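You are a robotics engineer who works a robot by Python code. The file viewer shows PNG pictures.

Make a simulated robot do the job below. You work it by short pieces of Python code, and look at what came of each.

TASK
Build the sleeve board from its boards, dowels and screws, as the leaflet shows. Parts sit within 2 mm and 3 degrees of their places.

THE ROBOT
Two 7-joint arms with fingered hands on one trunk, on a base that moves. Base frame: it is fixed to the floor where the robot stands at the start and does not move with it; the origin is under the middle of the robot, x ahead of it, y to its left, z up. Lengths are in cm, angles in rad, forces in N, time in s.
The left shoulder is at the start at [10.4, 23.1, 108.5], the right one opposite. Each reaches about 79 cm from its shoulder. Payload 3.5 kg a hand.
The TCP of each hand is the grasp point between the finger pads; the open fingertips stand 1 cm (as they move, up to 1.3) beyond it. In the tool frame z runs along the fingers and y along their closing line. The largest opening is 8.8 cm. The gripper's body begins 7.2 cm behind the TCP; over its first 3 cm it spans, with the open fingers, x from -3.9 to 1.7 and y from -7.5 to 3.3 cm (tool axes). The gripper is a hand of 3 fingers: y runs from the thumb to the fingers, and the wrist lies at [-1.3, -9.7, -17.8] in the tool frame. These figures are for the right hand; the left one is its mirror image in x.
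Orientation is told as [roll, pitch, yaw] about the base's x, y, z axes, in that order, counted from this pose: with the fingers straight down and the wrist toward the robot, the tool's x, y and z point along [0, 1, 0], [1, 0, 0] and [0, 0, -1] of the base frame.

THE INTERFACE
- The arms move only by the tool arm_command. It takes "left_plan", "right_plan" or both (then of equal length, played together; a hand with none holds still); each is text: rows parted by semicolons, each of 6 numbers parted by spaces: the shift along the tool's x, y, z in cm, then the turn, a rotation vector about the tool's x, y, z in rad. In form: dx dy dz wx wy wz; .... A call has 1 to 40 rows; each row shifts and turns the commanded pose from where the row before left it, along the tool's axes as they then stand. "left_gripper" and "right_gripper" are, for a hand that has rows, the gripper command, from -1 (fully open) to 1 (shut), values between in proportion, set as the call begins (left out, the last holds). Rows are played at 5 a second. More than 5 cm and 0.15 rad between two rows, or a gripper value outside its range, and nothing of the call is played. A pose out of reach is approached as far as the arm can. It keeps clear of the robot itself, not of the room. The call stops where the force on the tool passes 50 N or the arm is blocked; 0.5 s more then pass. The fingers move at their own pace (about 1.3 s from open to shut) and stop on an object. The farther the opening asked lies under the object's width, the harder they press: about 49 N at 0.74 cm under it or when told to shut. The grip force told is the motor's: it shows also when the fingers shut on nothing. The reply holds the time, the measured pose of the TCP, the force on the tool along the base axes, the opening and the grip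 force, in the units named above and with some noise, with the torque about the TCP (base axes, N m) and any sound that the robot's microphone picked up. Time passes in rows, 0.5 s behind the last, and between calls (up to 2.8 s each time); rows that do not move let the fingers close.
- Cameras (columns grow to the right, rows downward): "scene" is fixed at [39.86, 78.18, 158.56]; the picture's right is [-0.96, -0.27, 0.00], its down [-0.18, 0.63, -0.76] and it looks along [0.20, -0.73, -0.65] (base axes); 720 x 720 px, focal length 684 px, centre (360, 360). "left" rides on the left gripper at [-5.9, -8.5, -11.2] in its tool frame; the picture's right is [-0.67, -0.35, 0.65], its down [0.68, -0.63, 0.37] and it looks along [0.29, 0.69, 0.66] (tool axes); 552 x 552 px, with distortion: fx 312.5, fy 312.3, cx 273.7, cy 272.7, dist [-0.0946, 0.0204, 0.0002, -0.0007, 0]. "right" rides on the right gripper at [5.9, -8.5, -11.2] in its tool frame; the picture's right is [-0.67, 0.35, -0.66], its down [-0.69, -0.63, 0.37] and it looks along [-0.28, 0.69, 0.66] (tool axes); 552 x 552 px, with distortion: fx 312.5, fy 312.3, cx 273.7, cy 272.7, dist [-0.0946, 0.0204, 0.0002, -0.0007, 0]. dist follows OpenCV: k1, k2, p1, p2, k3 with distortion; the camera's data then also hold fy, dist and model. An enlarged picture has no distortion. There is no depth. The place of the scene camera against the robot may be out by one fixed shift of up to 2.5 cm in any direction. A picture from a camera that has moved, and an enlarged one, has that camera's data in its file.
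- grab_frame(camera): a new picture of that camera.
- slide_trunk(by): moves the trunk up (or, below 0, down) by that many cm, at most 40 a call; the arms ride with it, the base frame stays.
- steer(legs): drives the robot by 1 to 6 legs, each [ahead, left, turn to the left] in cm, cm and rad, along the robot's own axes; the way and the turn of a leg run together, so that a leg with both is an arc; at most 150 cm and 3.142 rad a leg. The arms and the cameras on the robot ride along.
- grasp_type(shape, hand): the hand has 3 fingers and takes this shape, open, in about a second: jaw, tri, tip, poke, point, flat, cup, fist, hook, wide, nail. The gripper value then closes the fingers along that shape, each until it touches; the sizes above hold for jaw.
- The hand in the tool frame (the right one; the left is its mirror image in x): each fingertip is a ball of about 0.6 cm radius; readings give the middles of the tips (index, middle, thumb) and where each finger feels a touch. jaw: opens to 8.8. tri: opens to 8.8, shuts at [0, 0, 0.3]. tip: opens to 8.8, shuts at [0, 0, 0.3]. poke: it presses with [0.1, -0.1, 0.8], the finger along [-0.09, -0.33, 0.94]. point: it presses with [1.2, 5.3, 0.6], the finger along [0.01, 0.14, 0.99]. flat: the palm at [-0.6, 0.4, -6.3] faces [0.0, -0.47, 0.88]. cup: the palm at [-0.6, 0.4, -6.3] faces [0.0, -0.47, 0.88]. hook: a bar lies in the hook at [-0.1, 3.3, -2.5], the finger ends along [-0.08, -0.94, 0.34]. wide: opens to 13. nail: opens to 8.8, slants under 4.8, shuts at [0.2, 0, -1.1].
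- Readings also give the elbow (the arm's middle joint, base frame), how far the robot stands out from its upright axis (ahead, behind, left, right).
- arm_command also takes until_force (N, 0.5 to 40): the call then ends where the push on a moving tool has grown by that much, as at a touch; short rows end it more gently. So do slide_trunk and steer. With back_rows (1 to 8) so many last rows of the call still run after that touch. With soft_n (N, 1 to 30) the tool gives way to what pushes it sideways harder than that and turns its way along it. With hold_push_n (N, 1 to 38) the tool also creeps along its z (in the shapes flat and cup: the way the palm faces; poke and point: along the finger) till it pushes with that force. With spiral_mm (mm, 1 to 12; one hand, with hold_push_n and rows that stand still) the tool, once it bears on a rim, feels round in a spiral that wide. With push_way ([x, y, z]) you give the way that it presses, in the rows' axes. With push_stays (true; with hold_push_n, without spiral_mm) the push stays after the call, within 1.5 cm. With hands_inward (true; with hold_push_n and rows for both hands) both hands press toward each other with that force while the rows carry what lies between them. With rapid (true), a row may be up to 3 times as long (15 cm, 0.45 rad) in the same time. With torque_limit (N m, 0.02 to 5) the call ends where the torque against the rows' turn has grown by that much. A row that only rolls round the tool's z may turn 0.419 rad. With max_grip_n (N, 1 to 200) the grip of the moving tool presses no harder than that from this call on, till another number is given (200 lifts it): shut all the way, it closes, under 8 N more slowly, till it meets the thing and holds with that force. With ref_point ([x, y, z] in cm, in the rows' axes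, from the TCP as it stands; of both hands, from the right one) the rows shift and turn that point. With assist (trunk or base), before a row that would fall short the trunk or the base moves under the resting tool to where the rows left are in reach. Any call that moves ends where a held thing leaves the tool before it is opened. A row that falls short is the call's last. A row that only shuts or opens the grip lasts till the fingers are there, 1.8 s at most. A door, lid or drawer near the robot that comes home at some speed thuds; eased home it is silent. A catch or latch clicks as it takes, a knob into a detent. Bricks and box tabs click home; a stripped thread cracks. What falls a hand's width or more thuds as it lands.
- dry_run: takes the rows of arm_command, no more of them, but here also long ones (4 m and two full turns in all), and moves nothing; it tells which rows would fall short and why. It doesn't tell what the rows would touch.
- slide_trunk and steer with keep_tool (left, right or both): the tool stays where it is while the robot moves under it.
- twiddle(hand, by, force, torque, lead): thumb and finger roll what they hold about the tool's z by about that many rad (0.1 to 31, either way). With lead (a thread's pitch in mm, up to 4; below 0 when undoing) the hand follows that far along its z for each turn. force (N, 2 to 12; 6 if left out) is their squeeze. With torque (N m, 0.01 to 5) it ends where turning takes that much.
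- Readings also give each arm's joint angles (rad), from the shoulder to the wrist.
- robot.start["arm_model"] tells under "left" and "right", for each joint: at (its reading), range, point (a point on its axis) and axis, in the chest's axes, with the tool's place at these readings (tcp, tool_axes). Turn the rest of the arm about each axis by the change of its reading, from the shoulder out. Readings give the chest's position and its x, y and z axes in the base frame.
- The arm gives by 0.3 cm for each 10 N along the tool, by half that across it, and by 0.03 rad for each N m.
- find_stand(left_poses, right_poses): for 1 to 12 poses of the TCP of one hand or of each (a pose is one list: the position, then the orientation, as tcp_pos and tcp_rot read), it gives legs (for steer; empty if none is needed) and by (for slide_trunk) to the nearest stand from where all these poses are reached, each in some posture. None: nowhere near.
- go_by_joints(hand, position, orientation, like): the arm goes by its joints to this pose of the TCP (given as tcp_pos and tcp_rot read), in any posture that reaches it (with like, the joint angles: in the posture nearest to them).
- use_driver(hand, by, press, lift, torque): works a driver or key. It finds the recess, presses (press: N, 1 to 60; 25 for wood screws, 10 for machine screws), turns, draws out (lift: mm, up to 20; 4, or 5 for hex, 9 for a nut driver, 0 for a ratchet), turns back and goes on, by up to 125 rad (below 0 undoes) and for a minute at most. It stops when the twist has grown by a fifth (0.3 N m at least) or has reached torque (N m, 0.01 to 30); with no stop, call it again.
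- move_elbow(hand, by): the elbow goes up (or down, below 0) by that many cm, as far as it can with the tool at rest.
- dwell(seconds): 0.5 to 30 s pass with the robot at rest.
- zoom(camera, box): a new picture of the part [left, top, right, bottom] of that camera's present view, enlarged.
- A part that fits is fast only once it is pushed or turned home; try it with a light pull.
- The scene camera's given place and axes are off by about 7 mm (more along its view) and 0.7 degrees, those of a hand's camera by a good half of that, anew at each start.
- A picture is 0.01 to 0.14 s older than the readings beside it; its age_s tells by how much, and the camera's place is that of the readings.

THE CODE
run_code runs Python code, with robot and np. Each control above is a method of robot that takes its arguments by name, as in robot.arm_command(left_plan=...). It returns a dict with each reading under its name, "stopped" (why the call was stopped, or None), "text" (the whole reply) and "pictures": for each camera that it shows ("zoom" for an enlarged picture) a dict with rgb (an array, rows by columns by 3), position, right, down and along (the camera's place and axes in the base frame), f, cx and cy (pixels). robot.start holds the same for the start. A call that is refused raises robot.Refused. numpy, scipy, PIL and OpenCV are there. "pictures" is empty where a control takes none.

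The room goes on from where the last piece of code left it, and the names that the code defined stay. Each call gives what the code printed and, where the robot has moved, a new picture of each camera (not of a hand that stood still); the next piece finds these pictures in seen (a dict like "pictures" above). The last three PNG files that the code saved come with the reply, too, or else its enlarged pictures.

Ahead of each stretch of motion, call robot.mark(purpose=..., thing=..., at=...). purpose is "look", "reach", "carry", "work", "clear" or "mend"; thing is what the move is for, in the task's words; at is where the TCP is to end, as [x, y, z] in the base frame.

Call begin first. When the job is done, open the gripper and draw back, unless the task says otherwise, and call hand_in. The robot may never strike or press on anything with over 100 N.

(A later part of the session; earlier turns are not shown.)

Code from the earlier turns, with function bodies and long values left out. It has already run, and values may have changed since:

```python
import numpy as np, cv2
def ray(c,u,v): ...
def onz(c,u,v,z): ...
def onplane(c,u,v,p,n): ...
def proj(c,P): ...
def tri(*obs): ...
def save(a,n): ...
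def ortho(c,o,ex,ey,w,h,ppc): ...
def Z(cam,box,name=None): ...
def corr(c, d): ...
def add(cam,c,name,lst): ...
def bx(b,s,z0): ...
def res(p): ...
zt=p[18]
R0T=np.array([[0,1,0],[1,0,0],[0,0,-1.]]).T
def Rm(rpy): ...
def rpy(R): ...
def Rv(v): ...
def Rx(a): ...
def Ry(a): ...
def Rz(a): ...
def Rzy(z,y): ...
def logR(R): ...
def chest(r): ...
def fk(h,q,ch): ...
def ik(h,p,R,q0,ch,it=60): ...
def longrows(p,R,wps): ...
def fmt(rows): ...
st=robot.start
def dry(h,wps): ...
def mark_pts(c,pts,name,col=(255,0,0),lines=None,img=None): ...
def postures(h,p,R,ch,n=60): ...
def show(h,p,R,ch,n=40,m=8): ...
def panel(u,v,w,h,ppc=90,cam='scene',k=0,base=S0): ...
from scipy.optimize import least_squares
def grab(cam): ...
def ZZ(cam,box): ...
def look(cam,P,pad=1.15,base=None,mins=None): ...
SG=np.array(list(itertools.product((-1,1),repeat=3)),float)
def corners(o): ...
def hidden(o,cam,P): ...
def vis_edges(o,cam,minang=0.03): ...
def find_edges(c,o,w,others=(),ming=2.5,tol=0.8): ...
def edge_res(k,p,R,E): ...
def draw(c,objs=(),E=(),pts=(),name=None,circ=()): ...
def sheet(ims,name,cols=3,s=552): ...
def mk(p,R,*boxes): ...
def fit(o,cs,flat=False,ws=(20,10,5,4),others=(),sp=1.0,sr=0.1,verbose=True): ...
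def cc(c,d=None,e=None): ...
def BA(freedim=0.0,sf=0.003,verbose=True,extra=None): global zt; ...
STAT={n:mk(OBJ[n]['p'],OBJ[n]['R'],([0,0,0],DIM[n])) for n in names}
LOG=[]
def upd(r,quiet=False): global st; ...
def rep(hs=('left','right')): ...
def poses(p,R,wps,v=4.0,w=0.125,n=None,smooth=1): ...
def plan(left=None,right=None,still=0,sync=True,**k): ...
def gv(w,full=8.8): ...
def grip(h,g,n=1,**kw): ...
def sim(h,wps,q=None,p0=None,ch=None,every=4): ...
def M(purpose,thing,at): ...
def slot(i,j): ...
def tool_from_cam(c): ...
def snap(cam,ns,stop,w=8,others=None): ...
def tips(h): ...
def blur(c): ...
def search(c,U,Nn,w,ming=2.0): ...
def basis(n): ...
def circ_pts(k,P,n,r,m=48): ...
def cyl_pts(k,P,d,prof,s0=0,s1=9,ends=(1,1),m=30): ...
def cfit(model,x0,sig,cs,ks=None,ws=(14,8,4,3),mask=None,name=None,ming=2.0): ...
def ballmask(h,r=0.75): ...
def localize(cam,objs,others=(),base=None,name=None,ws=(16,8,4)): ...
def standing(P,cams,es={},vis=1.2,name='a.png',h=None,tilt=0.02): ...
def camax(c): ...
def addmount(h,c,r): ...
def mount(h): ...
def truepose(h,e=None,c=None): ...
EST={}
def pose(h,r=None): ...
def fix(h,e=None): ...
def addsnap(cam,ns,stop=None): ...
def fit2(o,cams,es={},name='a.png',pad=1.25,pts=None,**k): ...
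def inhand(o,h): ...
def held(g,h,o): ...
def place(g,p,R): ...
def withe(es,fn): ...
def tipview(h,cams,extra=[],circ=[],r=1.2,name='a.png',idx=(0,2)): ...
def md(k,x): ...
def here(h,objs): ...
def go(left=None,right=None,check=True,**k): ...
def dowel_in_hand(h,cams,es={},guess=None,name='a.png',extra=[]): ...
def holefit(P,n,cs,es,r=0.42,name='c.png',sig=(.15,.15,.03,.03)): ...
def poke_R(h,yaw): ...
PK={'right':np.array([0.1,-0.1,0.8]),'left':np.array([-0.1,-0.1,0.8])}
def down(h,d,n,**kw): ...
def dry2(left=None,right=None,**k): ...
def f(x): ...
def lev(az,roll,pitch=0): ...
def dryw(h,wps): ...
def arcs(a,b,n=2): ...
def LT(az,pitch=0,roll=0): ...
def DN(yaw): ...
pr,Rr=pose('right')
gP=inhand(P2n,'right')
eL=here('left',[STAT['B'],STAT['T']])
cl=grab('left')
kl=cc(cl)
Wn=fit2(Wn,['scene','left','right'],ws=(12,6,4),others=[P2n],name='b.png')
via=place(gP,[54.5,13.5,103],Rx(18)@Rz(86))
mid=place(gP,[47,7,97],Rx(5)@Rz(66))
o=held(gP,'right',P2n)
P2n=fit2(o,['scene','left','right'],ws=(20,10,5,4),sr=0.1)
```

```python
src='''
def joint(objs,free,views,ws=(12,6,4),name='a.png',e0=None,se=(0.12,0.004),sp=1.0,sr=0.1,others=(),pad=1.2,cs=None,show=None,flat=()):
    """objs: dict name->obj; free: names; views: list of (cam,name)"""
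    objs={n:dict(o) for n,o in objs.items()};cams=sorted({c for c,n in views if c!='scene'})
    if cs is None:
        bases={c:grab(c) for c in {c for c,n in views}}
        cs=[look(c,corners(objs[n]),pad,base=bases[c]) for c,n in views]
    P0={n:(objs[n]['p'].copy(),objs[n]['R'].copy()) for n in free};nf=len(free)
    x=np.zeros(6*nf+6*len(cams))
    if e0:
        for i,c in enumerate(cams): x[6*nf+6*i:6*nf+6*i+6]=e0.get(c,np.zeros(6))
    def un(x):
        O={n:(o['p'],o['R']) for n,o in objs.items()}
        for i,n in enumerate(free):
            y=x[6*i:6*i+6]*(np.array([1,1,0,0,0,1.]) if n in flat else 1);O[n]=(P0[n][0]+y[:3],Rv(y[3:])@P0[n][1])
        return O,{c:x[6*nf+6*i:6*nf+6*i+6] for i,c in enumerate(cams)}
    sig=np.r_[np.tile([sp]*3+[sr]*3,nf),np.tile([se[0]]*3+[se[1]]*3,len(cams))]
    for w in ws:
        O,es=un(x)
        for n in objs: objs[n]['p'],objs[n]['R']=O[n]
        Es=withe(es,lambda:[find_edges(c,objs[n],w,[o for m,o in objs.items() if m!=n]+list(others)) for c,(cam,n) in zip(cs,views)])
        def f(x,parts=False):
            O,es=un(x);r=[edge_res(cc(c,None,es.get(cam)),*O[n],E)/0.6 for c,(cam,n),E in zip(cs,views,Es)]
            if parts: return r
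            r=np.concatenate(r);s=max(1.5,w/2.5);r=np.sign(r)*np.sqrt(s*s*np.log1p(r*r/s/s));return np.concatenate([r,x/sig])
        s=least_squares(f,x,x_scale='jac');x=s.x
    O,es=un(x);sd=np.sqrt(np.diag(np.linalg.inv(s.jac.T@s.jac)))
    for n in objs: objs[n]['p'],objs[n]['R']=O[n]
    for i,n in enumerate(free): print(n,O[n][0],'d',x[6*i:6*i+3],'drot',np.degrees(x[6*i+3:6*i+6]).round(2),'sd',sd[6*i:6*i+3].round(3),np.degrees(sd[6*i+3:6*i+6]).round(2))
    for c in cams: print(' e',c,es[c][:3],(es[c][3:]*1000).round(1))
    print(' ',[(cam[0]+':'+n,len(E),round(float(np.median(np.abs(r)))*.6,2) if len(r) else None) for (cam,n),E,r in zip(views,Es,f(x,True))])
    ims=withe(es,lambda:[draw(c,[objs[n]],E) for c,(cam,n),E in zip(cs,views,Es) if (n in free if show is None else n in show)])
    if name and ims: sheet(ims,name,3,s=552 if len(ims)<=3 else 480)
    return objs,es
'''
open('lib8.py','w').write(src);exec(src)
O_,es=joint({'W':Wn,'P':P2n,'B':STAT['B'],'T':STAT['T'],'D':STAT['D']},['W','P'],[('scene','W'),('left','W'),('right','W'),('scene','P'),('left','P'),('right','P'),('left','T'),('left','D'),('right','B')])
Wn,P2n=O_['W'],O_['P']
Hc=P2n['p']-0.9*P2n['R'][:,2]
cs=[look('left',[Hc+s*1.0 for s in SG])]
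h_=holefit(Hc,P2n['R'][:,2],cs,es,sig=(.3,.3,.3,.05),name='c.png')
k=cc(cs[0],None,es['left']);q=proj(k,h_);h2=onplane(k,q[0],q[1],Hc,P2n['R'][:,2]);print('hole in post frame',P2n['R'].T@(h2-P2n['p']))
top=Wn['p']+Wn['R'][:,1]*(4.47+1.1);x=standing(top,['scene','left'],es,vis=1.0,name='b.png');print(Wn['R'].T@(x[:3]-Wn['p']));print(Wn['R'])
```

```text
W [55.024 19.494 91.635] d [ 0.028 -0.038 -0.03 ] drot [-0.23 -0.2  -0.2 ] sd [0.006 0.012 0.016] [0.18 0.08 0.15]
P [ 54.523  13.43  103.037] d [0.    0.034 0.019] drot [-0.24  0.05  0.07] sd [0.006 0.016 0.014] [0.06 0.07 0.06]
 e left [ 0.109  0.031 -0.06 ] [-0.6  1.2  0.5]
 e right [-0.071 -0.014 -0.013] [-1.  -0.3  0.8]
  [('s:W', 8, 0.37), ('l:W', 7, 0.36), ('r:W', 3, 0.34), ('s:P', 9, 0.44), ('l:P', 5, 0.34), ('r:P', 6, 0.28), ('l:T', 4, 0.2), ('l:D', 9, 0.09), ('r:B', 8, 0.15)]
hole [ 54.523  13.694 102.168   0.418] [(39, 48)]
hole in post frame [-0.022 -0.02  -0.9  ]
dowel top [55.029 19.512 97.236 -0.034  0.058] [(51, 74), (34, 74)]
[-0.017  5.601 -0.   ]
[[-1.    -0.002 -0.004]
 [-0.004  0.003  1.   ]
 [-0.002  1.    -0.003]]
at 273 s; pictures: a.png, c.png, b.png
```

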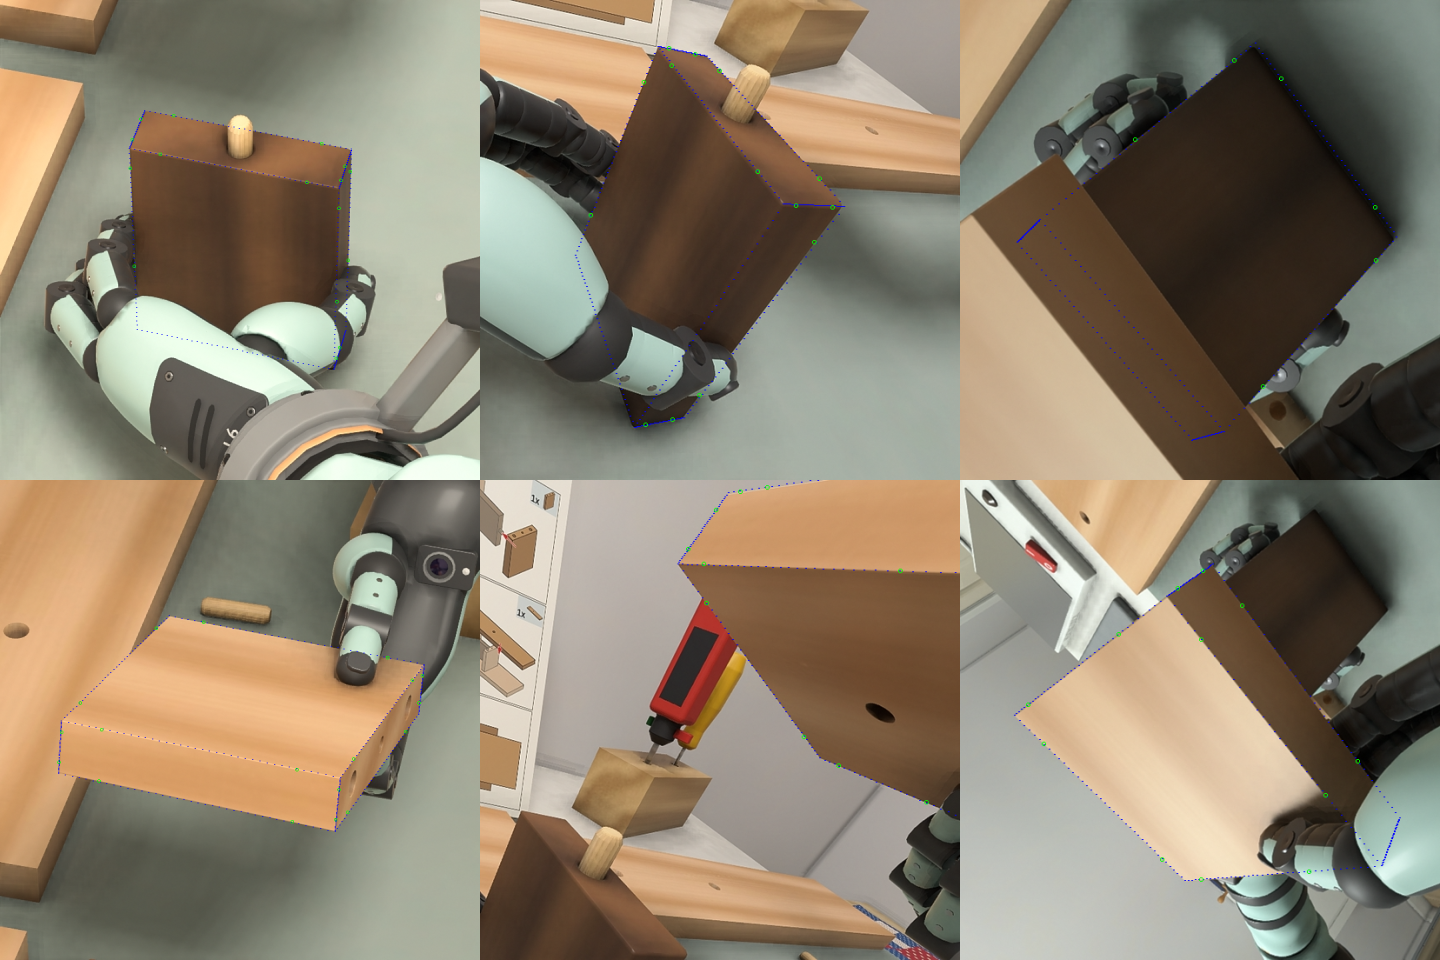

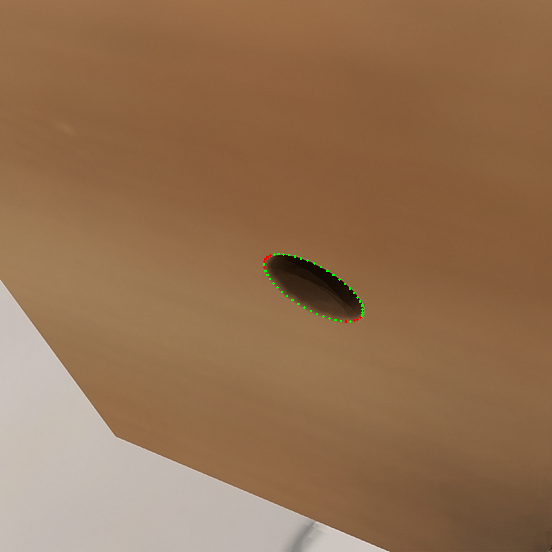

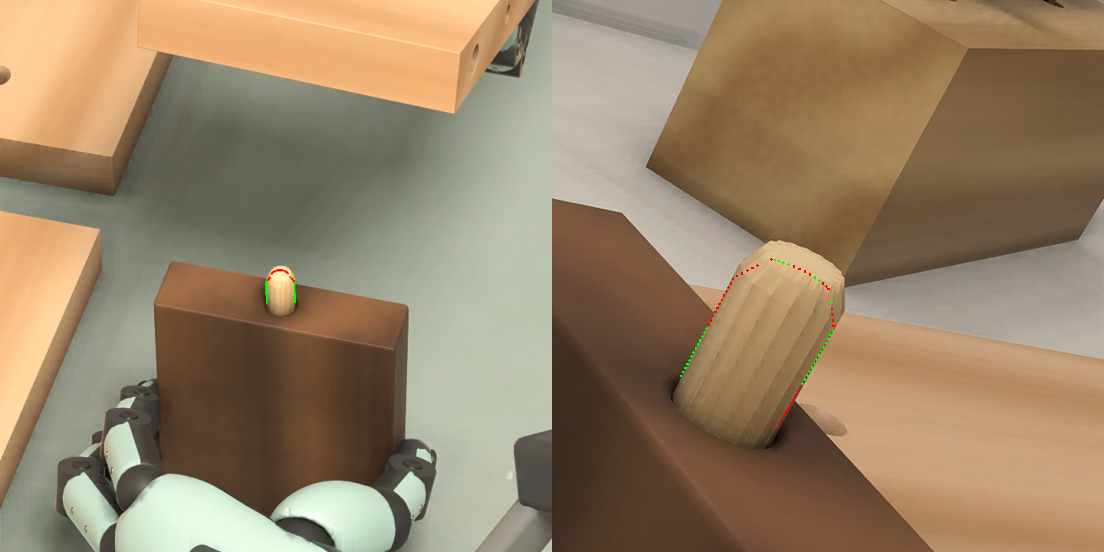

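```python
x=standing(top+[0,0,0.2],['scene','left'],es,vis=1.2,name='b.png',tilt=0.05);print(Wn['R'].T@(x[:3]-Wn['p']))
wt=Wn['p']+Wn['R'][:,1]*4.49
c=look('left',[wt+s*1.3+[0,0,.5] for s in SG]);c2=look('scene',[wt+s*1.3+[0,0,.5] for s in SG],mins=50)
sheet(withe(es,lambda:[draw(c_,[Wn],circ=[(wt,[0,0,1],0.42),(wt+[0,0,1.1],[0,0,1],0.28)]) for c_ in (c,c2)]),'a.png')
```

```text
dowel top [55.046 19.495 97.386 -0.05   0.071] [(67, 74), (48, 74)]
[-0.035  5.75  -0.017]
at 273 s; pictures: b.png, a.png
```

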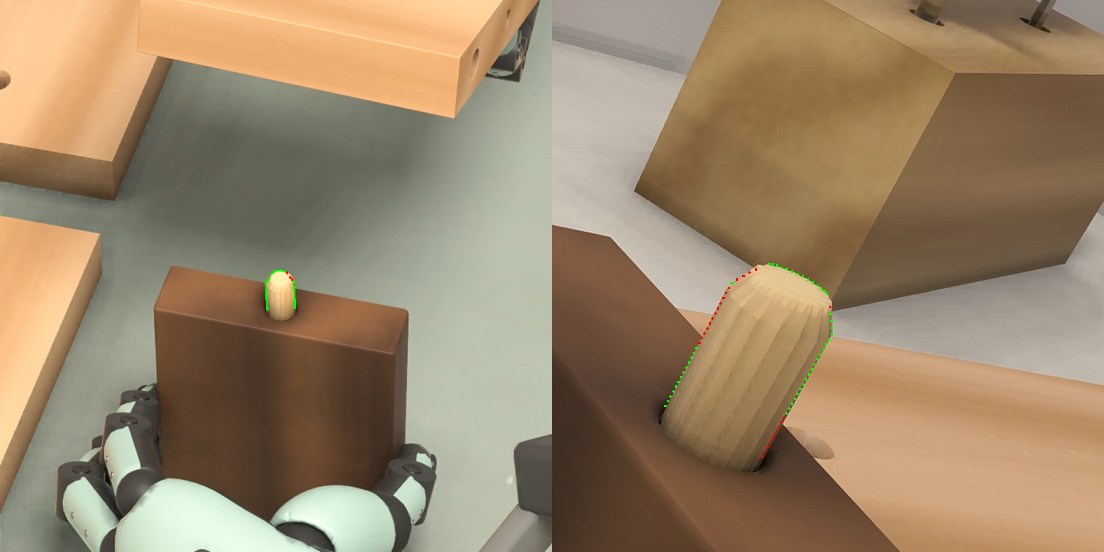

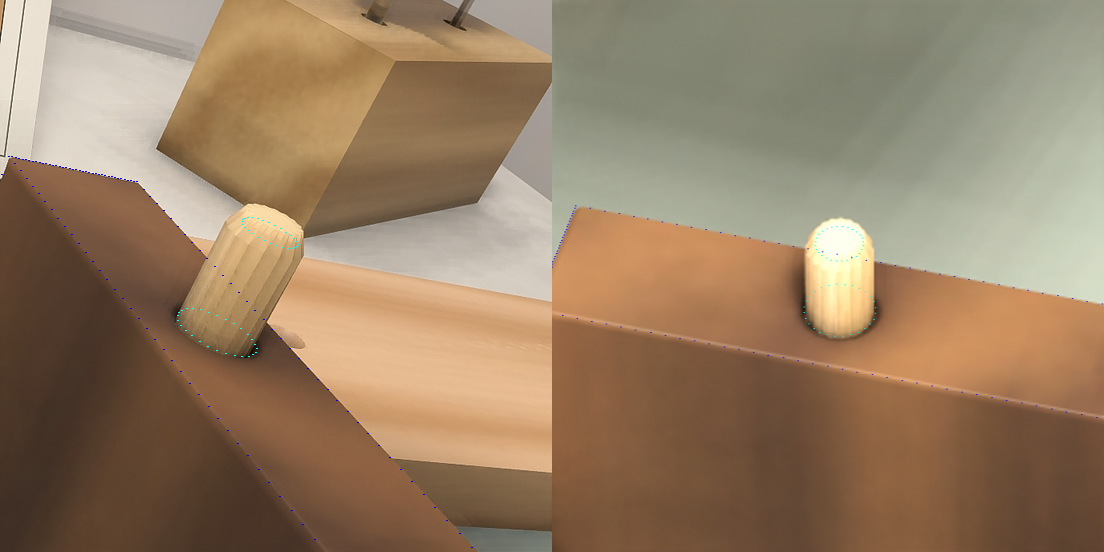

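```python
fix('right',es['right']);gP=inhand(P2n,'right');print(gP)
DT=np.array([55.035,19.50,97.39]);wy=np.degrees(np.arctan2(-Wn['R'][1,0],-Wn['R'][0,0]));print(wy)
tgt=place(gP,DT+[0,0,0.9+0.45],Rz(90+wy))
r=go(right=[place(gP,DT+[0,-1.5,2.6],Rx(5)@Rz(89)),(tgt[0],tgt[1],1.5)],still=1)
fix('right');o=held(gP,'right',P2n)
O_,es=joint({'W':Wn,'P':o,'B':STAT['B'],'T':STAT['T'],'D':STAT['D']},['W','P'],[('scene','W'),('left','W'),('right','W'),('scene','P'),('left','P'),('right','P'),('left','T'),('left','D'),('right','B')],e0={'left':es['left']})
Wn,P2n=O_['W'],O_['P']
def relPW(P,W,sgn=1):
    """post centre in web frame (x width, y length, z normal) and angles"""
    print('post in web frame',W['R'].T@(P['p']-W['p']),'post normal in web',W['R'].T@P['R'][:,2],'twist deg',np.degrees(np.arcsin(P['R'][:,0]@W['R'][:,0])).round(2))
relPW(P2n,Wn);print(np.degrees(logR(P2n['R']@Rz(90).T)))
```

```text
est right [ 51.521  10.874 102.227] [170.53  71.74  83.37] read [51.54, 11.02, 102.41]
(array([3.143, 0.135, 2.511]), array([[ 0.136, -0.99 ,  0.041],
       [ 0.022, -0.038, -0.999],
       [ 0.99 ,  0.137,  0.017]]))
0.2355069266252959
rows 6
t 274.7 stopped: None
  right [52.24, 16.7, 98.78] [108.3  87.1  26.1] F [-0.2, 0.4, -1.7] M [-0.04, 0.02, 0.0] w 1.28 gf 13.7 elb [31.96, -21.46, 106.59] q [ 1.75  0.39 -1.13  0.9  -1.29  1.22 -1.39]
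  | left_touch: [[-0.51, 3.49, 0.31], [1.01, 3.49, 0.41], [-0.13, -3.47, 0.17]]
  | right_touch: [[0.63, 0.84, 0.28], [-0.88, 0.71, 0.27], [0.08, -0.9, 0.23]]
  | right joints allow a turn about the tool's z of: [0.349, -2.793]
est right [52.25  16.633 98.791] [107.73  87.16  25.62] read [52.24, 16.7, 98.78]
W [55.016 19.488 91.624] d [-0.008 -0.006 -0.011] drot [ 0.39 -0.08  0.41] sd [0.009 0.02  0.028] [0.28 0.16 0.23]
P [55.037 19.531 98.721] d [ 0.017 -0.022 -0.122] drot [-0.36  0.18  1.43] sd [0.007 0.021 0.022] [0.07 0.09 0.05]
 e left [ 0.131  0.042 -0.05 ] [-1.9 -0.8  2.4]
 e right [-0.003 -0.176  0.057] [-3.5  0.8 -2.2]
  [('s:W', 4, 0.61), ('l:W', 6, 0.37), ('r:W', 5, 0.25), ('s:P', 9, 0.21), ('l:P', 9, 0.09), ('r:P', 6, 0.23), ('l:T', 1, 1.17), ('l:D', 0, None), ('r:B', 6, 0.36)]
post in web frame [-0.047  7.096  0.069] post normal in web [-0.     1.     0.011] twist deg 0.81
[-0.401 -0.193  1.458]
at 275 s; pictures: scene, right, a.png
```

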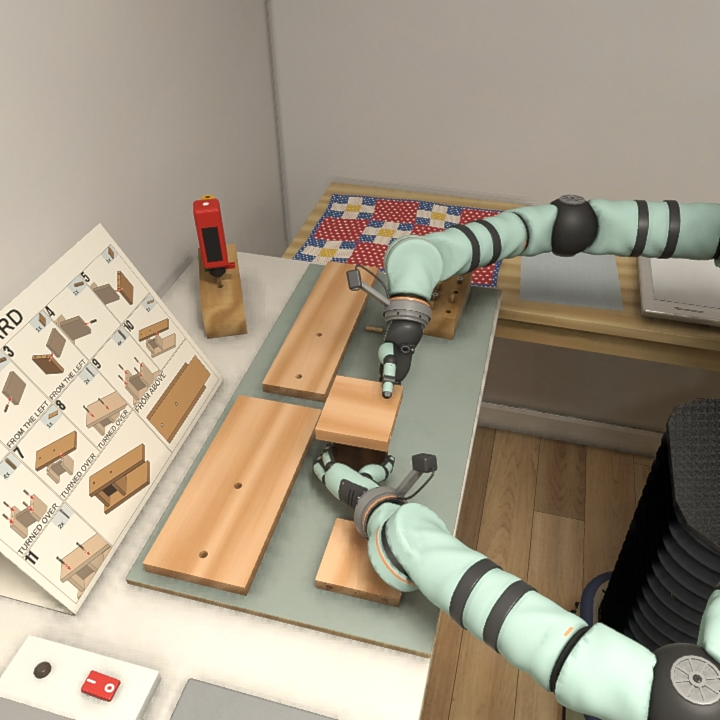

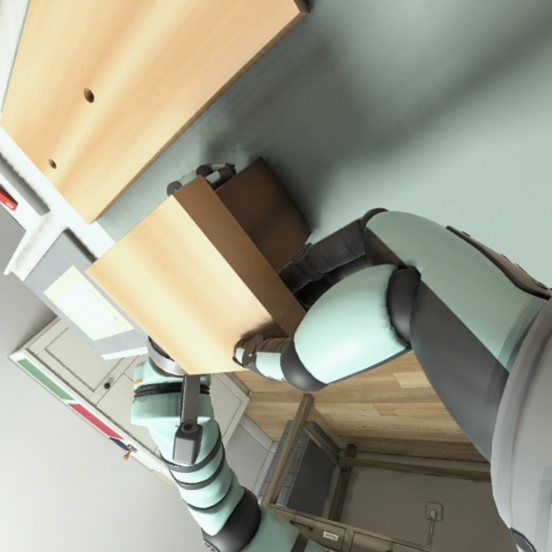

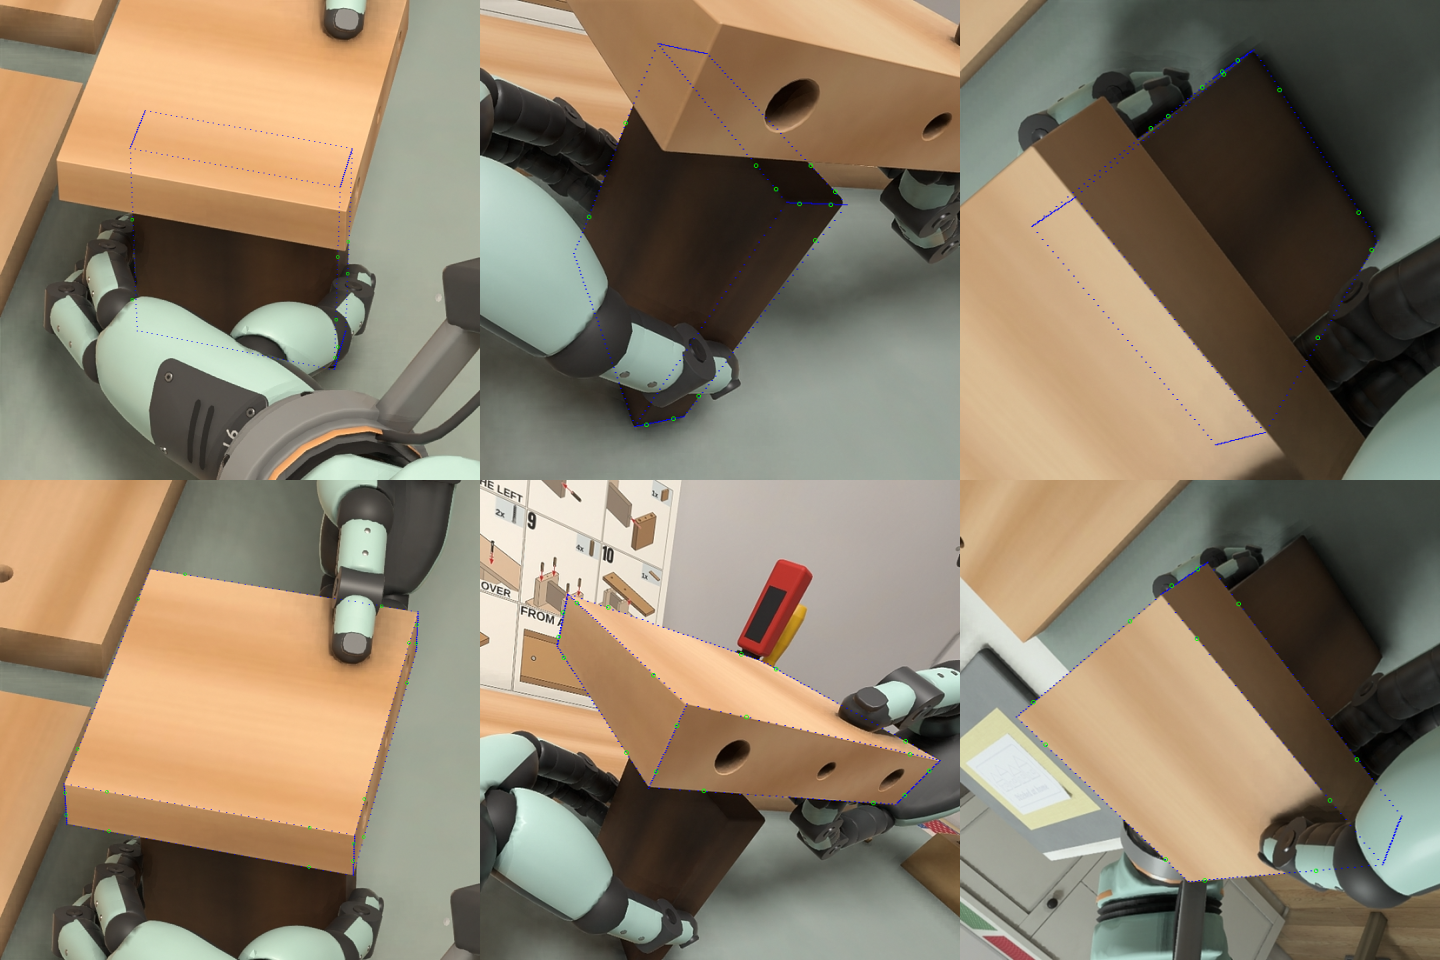

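```python
fix('right',es['right']);gP=inhand(P2n,'right')
M('work','post onto the web dowel',place(gP,[55.03,19.5,97.1],Rz(90.35))[0])
t1=place(gP,[55.03,19.50,98.45],Rz(90.35));t2=place(gP,[55.03,19.50,97.55],Rz(90.35))
r=go(right=[(t1[0],t1[1],0.3),(t2[0],t2[1],0.15)],smooth=0,until_force=4);print(st['left_contact_force'],st['right_fingertips'])
fix('right');o=held(gP,'right',P2n)
O_,es=joint({'W':Wn,'P':o,'B':STAT['B']},['W','P'],[('scene','W'),('left','W'),('right','W'),('scene','P'),('left','P'),('right','P'),('right','B')],e0={'left':es['left']},ws=(20,10,5,4))
relPW(O_['P'],O_['W']);print(np.degrees(logR(O_['P']['R']@Rz(90).T)))
```

```text
est right [52.326 16.554 98.689] [110.1   87.19  28.25] read [52.24, 16.7, 98.78]
rows 7
t 276.8 stopped: stopped in row 7 (right hand): the force on the tool changed by as much as was asked; the commanded pose now lies on the row's line, as far along as the tool got
  right [52.27, 16.48, 97.68] [118.   87.1  34.8] F [-0.5, 0.4, 0.4] M [-0.01, 0.05, 0.01] w 1.33 gf 14.2 elb [31.92, -21.72, 105.91] q [ 1.72  0.39 -1.13  0.93 -1.29  1.18 -1.36]
  | left_touch: [[-0.56, 3.55, 0.31], [0.86, 3.59, 0.37], [-0.04, -3.47, 0.2]]
  | right_touch: [[0.44, 0.83, 0.28], [-0.88, 0.66, 0.31], [-0.02, -1.04, 0.16]]
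  | right joints allow a turn about the tool's z of: [0.349, -2.793]
  | stopped in row 7 (right hand): the force on the tool changed by as much as was asked; the commanded pose now lies on the row's line, as far along as the tool got
[-0.3, 0.2, 0.6] [[0.54, 1.08, 0.33], [-0.98, 1.06, 0.23], [-0.06, -1.37, 0.18]]
est right [52.273 16.526 97.701] [118.17  87.09  35.02] read [52.27, 16.48, 97.68]
W [55.063 19.4   91.548] d [ 0.047 -0.088 -0.077] drot [ 0.85  0.63 -0.59] sd [0.012 0.029 0.036] [0.37 0.17 0.24]
P [55.022 19.376 97.849] d [-0.028 -0.065  0.102] drot [ 0.86 -0.3  -0.3 ] sd [0.008 0.026 0.027] [0.08 0.09 0.06]
 e left [ 0.13   0.042 -0.037] [-2.8  1.2  1.9]
 e right [ 0.066 -0.057 -0.006] [-2.4  1.   0.6]
  [('s:W', 3, 1.24), ('l:W', 4, 0.14), ('r:W', 5, 0.47), ('s:P', 9, 0.28), ('l:P', 9, 0.22), ('r:P', 6, 0.23), ('r:B', 4, 0.33)]
post in web frame [0.087 6.3   0.093] post normal in web [0.014 1.    0.004] twist deg -0.19
[ 0.844 -0.356 -0.133]
at 277 s; pictures: scene, right, a.png
```

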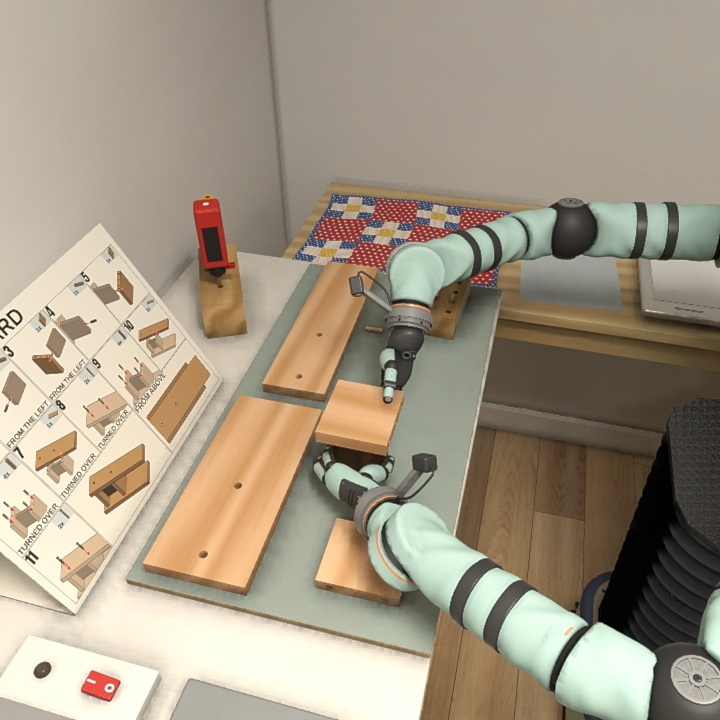

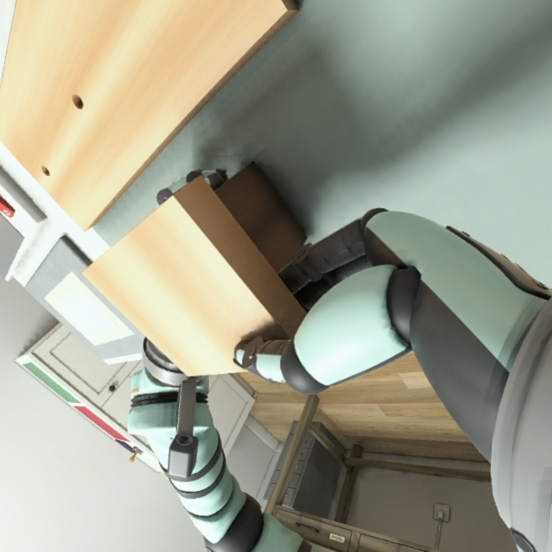

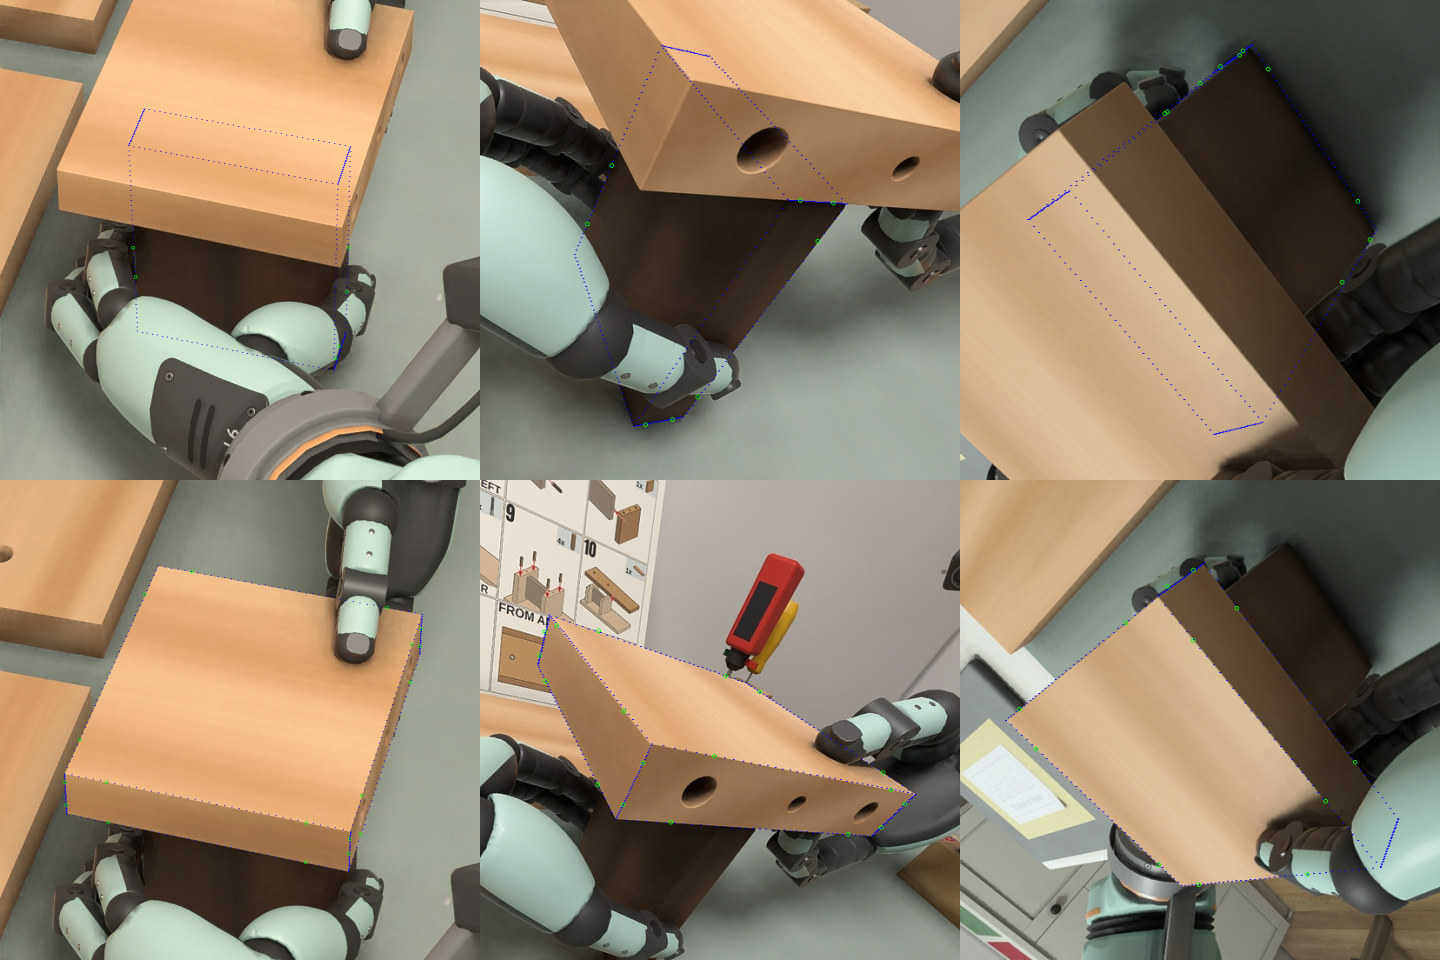

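```python
P2n=O_['P'];Wkeep=Wn
C=np.array([55.02,19.43,98.75]);Rp=poke_R('left',-40);tp=C-Rp@PK['left']
pl,Rl=pose('left')
w1=[(pl+[0,6.5,0.6],Rl)];w2=[(pl+[-0.5,9,7],Rz(-15)@Rx(-40)@R0T),(tp+[0,3,4.5],Rp@Rx(0)),(tp+[0,0,1.0],Rp,2)]
print(dry2(left=w1+w2+[(tp-[0,0,2.5],Rp)])[:200]);sim('left',w1+w2,every=4)
```

```text
every row is in reach
left fingertips at the last pose, as now bent (base frame): [[57.5, 16.6, 97.8], [58.5, 17.8, 97.7], [52.3, 21.7, 95.3]]
0 [54.8 23.8 91.4] q [ 1.02  1.27 -0.84  1.48  2.6  -0.57  0.32] elb [ 18.  49. 101.] wr [45. 40. 98.] err 0.000
4 [54.6 28.4 96.2] q [ 1.27  1.33 -0.9   1.31  2.57 -1.04  0.38] elb [ 19.  48. 106.] wr [ 48.  44. 107.] err 0.000
8 [ 54.7  26.2 100.6] q [ 1.41  1.34 -0.9   1.4   2.36 -1.09  0.27] elb [ 20.  48. 109.] wr [ 47.  39. 114.] err 0.000
12 [ 55.   22.1 103.4] q [ 1.47  1.32 -0.88  1.56  2.09 -0.98  0.14] elb [ 21.  47. 110.] wr [ 45.  34. 117.] err 0.000
14 [ 55.   19.7 100.5] q [ 1.45  1.28 -0.92  1.62  1.98 -0.9   0.2 ] elb [ 21.  47. 109.] wr [ 45.  31. 114.] err 0.000
at 277 s; pictures: scene
```

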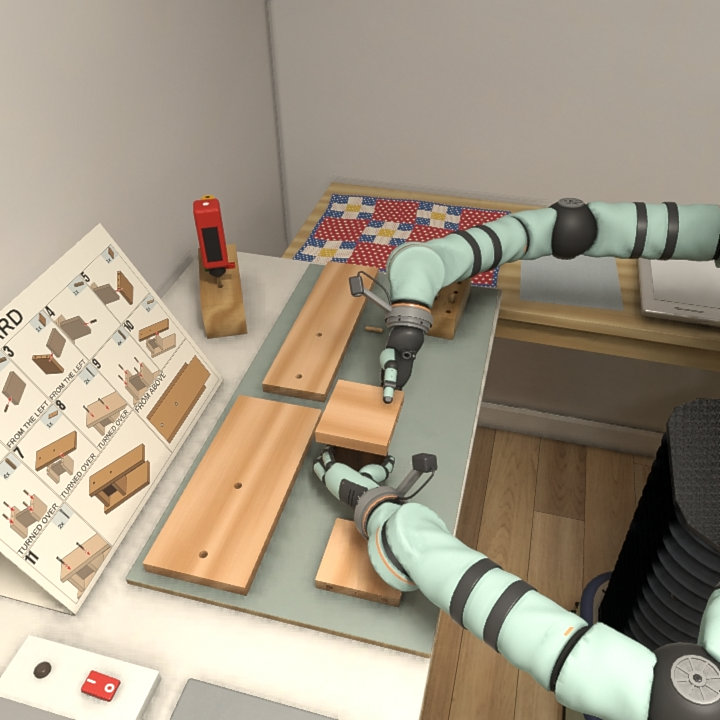

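```python
M('clear','web board',pl+[0,7,0.6])
r=grip('left',-1,n=1,max_grip_n=200)
r=go(left=[(pl+[0,7,0.8],Rl,2.5)],quiet=True)
M('reach','post (to press it home)',tp)
r=upd(robot.grasp_type(shape='poke',hand='left'),True)
w2=[(pl+[-0.3,8.3,8.5],Rz(-15)@Rx(-40)@R0T),(tp+[0,2.5,3.5],Rp),(tp+[0,0,1.0],Rp,2)]
r=go(left=w2);print(st['left_fingertips'],st['right_contact_force'])
fix('left');fix('right');o=held(gP,'right',P2n)
O_,es=joint({'W':Wn,'P':P2n,'B':STAT['B'],'T':STAT['T']},['W','P'],[('scene','W'),('left','W'),('right','W'),('scene','P'),('left','P'),('right','P'),('right','B'),('left','T')],ws=(20,10,5,4))
relPW(O_['P'],O_['W']);print(np.degrees(logR(O_['P']['R']@Rz(90).T)))
```

```text
t 278.1 stopped: None
  left [54.97, 20.07, 90.9] [-65.1   0.5   1.3] F [0.6, 0.3, 0.1] M [0.01, -0.02, 0.02] w 8.79 gf 0.1 elb [18.44, 47.87, 101.97] q [ 1.1   1.25 -0.94  1.56  2.5  -0.44  0.38]
  | right_touch: [[0.58, 0.82, 0.27], [-0.91, 0.72, 0.39], [0.01, -1.06, 0.19]]
  | left joints allow a turn about the tool's z of: [1.396, -2.094]
  tips [[-0.57, 4.9, 0.23], [0.9, 5.03, 0.36], [-0.1, -4.88, 0.12]]
rows 14
t 285.4 stopped: None
  left [54.86, 19.51, 100.67] [ -5.5 -19.4 -39. ] F [0.4, -0.4, -0.1] M [0.0, 0.01, 0.0] w 0.01 gf 0.1 elb [21.67, 46.38, 105.97] q [ 1.33  1.23 -0.71  1.63  1.91 -1.03  0.27]
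  | right_touch: [[0.64, 0.77, 0.3], [-0.92, 0.61, 0.27], [-0.06, -0.95, 0.26]]
  | left joints allow a turn about the tool's z of: [1.571, -2.618]
[[-0.18, 0.01, 0.34], [0.76, -0.33, -3.98], [-0.47, -0.26, -3.44]] [-0.8, 0.3, 1.2]
est left [ 54.906  19.601 100.677] [ -5.47 -19.45 -38.93] read [54.86, 19.51, 100.67]
est right [52.228 16.686 97.786] [117.92  87.1   34.81] read [52.17, 16.76, 97.81]
W [55.224 19.134 91.568] d [ 0.208 -0.354 -0.056] drot [ 3.37  0.61 -6.95] sd [0.011 0.029 0.034] [0.28 0.17 0.19]
P [55.192 19.276 97.857] d [ 0.171 -0.099  0.008] drot [ 0.24  0.06 -3.34] sd [0.011 0.028 0.035] [0.13 0.12 0.09]
 e left [ 0.093 -0.207  0.092] [-5.8  2.3  6.9]
 e right [ 0.108 -0.103 -0.049] [-4.3  0.4  0.3]
  [('s:W', 5, 0.41), ('l:W', 3, 0.42), ('r:W', 5, 0.15), ('s:P', 7, 0.47), ('l:P', 6, 0.13), ('r:P', 4, 0.19), ('r:B', 4, 0.41), ('l:T', 2, 3.32)]
post in web frame [0.11  6.268 0.527] post normal in web [0.014 0.999 0.043] twist deg 2.83
[ 1.074 -0.322 -3.473]
at 286 s; pictures: scene, left, a.png
```

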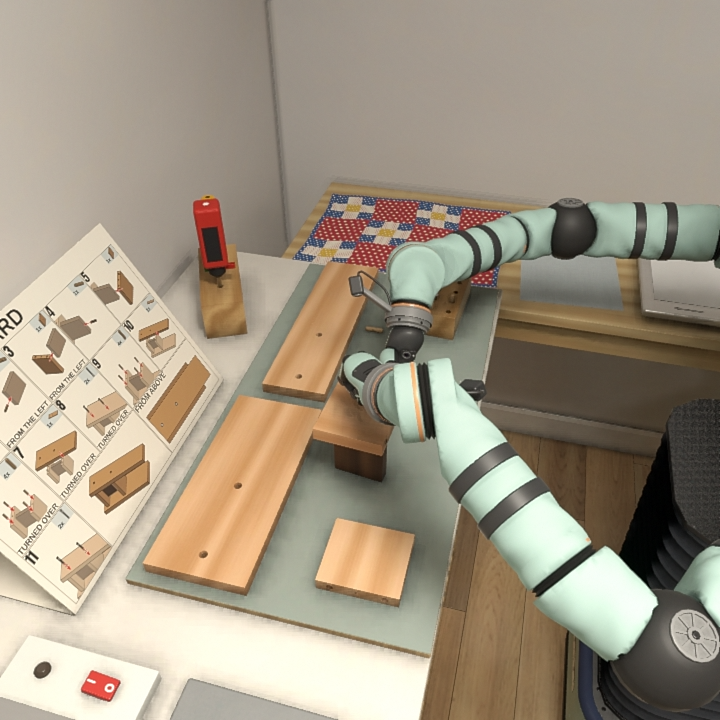

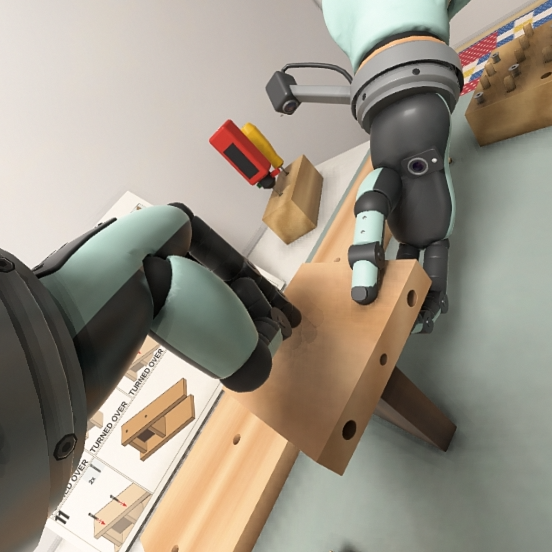

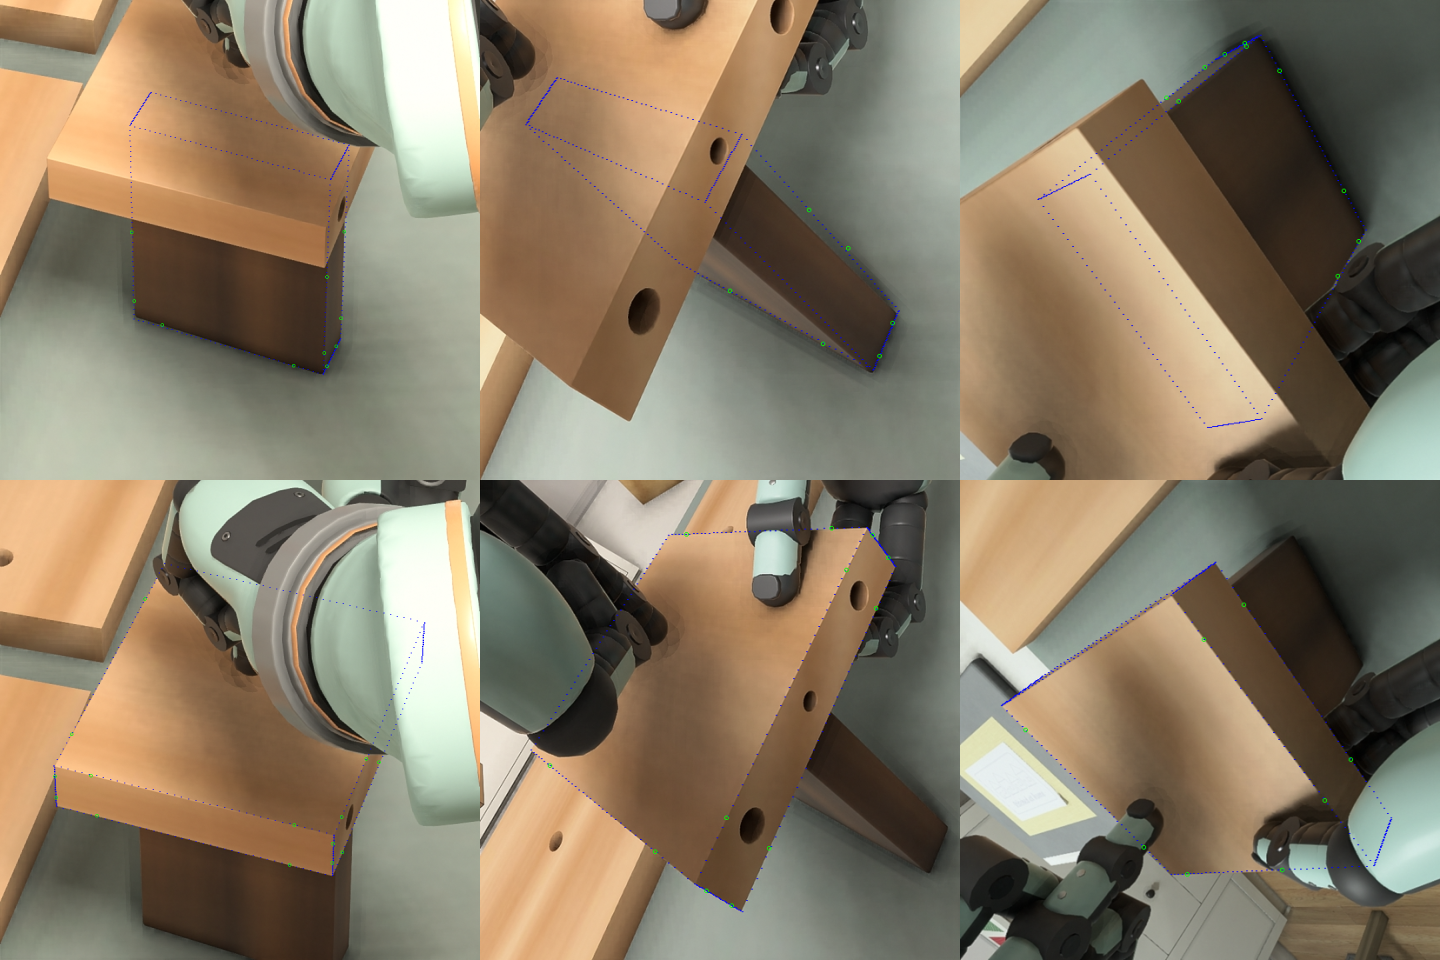

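```python
W0=dict(Wkeep);W0['p']=np.array([55.2,19.3,91.65]);W0['R']=Rz(-5)@Wkeep['R']
O_,es=joint({'W':W0,'P':O_['P'],'B':STAT['B'],'K':STAT['K1'],'D':STAT['D']},['W','P'],[('scene','W'),('left','W'),('right','W'),('scene','P'),('left','P'),('right','P'),('right','B'),('left','K'),('left','D')],ws=(12,8,5,4))
relPW(O_['P'],O_['W']);print(np.degrees(logR(O_['P']['R']@Rz(90).T)));print(O_['W']['R'])
for l in LOG[-5:]: print(l['clock'],l['left_tcp_pos'],l['left_contact_force'],l['right_contact_force'],l['right_ft_torque'],l.get('right_touch'),[x for x in l['text'].split('\n') if 'heard' in x])
```

```text
W [55.23  19.099 91.572] d [ 0.03  -0.201 -0.078] drot [ 2.96  0.53 -2.06] sd [0.01  0.024 0.027] [0.27 0.16 0.19]
P [55.179 19.302 97.917] d [-0.013  0.026  0.06 ] drot [-0.31 -0.05 -0.03] sd [0.008 0.019 0.022] [0.11 0.11 0.07]
 e left [ 0.042 -0.119  0.011] [-0.6  1.  -0.2]
 e right [ 0.019 -0.056 -0.049] [-3.9  2.   1.5]
  [('s:W', 5, 0.58), ('l:W', 3, 0.43), ('r:W', 5, 0.29), ('s:P', 7, 0.45), ('l:P', 6, 0.21), ('r:P', 4, 0.21), ('r:B', 4, 0.38), ('l:K', 5, 0.25), ('l:D', 9, 0.08)]
post in web frame [0.141 6.324 0.539] post normal in web [0.016 0.999 0.04 ] twist deg 2.91
[ 0.769 -0.378 -3.506]
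[[-0.994  0.004  0.112]
 [ 0.112 -0.055  0.992]
 [ 0.011  0.998  0.054]]
276.8 [54.95, 20.06, 90.92] [-0.3, 0.2, 0.6] [-0.5, 0.4, 0.4] [-0.01, 0.05, 0.01] [[0.44, 0.83, 0.28], [-0.88, 0.66, 0.31], [-0.02, -1.04, 0.16]] []
278.1 [54.97, 20.07, 90.9] [0.6, 0.3, 0.1] [-0.1, 0.9, 0.3] [0.01, 0.06, 0.02] [[0.58, 0.82, 0.27], [-0.91, 0.72, 0.39], [0.01, -1.06, 0.19]] []
280.1 [54.84, 26.98, 91.55] [0.2, 0.4, 0.1] [0.3, 0.7, -0.3] [-0.03, 0.03, -0.01] [[0.61, 0.82, 0.35], [-0.8, 0.68, 0.36], [-0.02, -1.18, 0.16]] []
281.9 [54.83, 26.95, 91.56] [0.1, 0.3, 0.5] [0.7, 0.5, 0.3] [-0.02, 0.04, 0.02] [[0.58, 0.82, 0.38], [-0.96, 0.74, 0.31], [0.01, -1.07, 0.18]] []
285.4 [54.86, 19.51, 100.67] [0.4, -0.4, -0.1] [-0.8, 0.3, 1.2] [-0.01, 0.07, -0.03] [[0.64, 0.77, 0.3], [-0.92, 0.61, 0.27], [-0.06, -0.95, 0.26]] []
at 286 s; pictures: a.png
```

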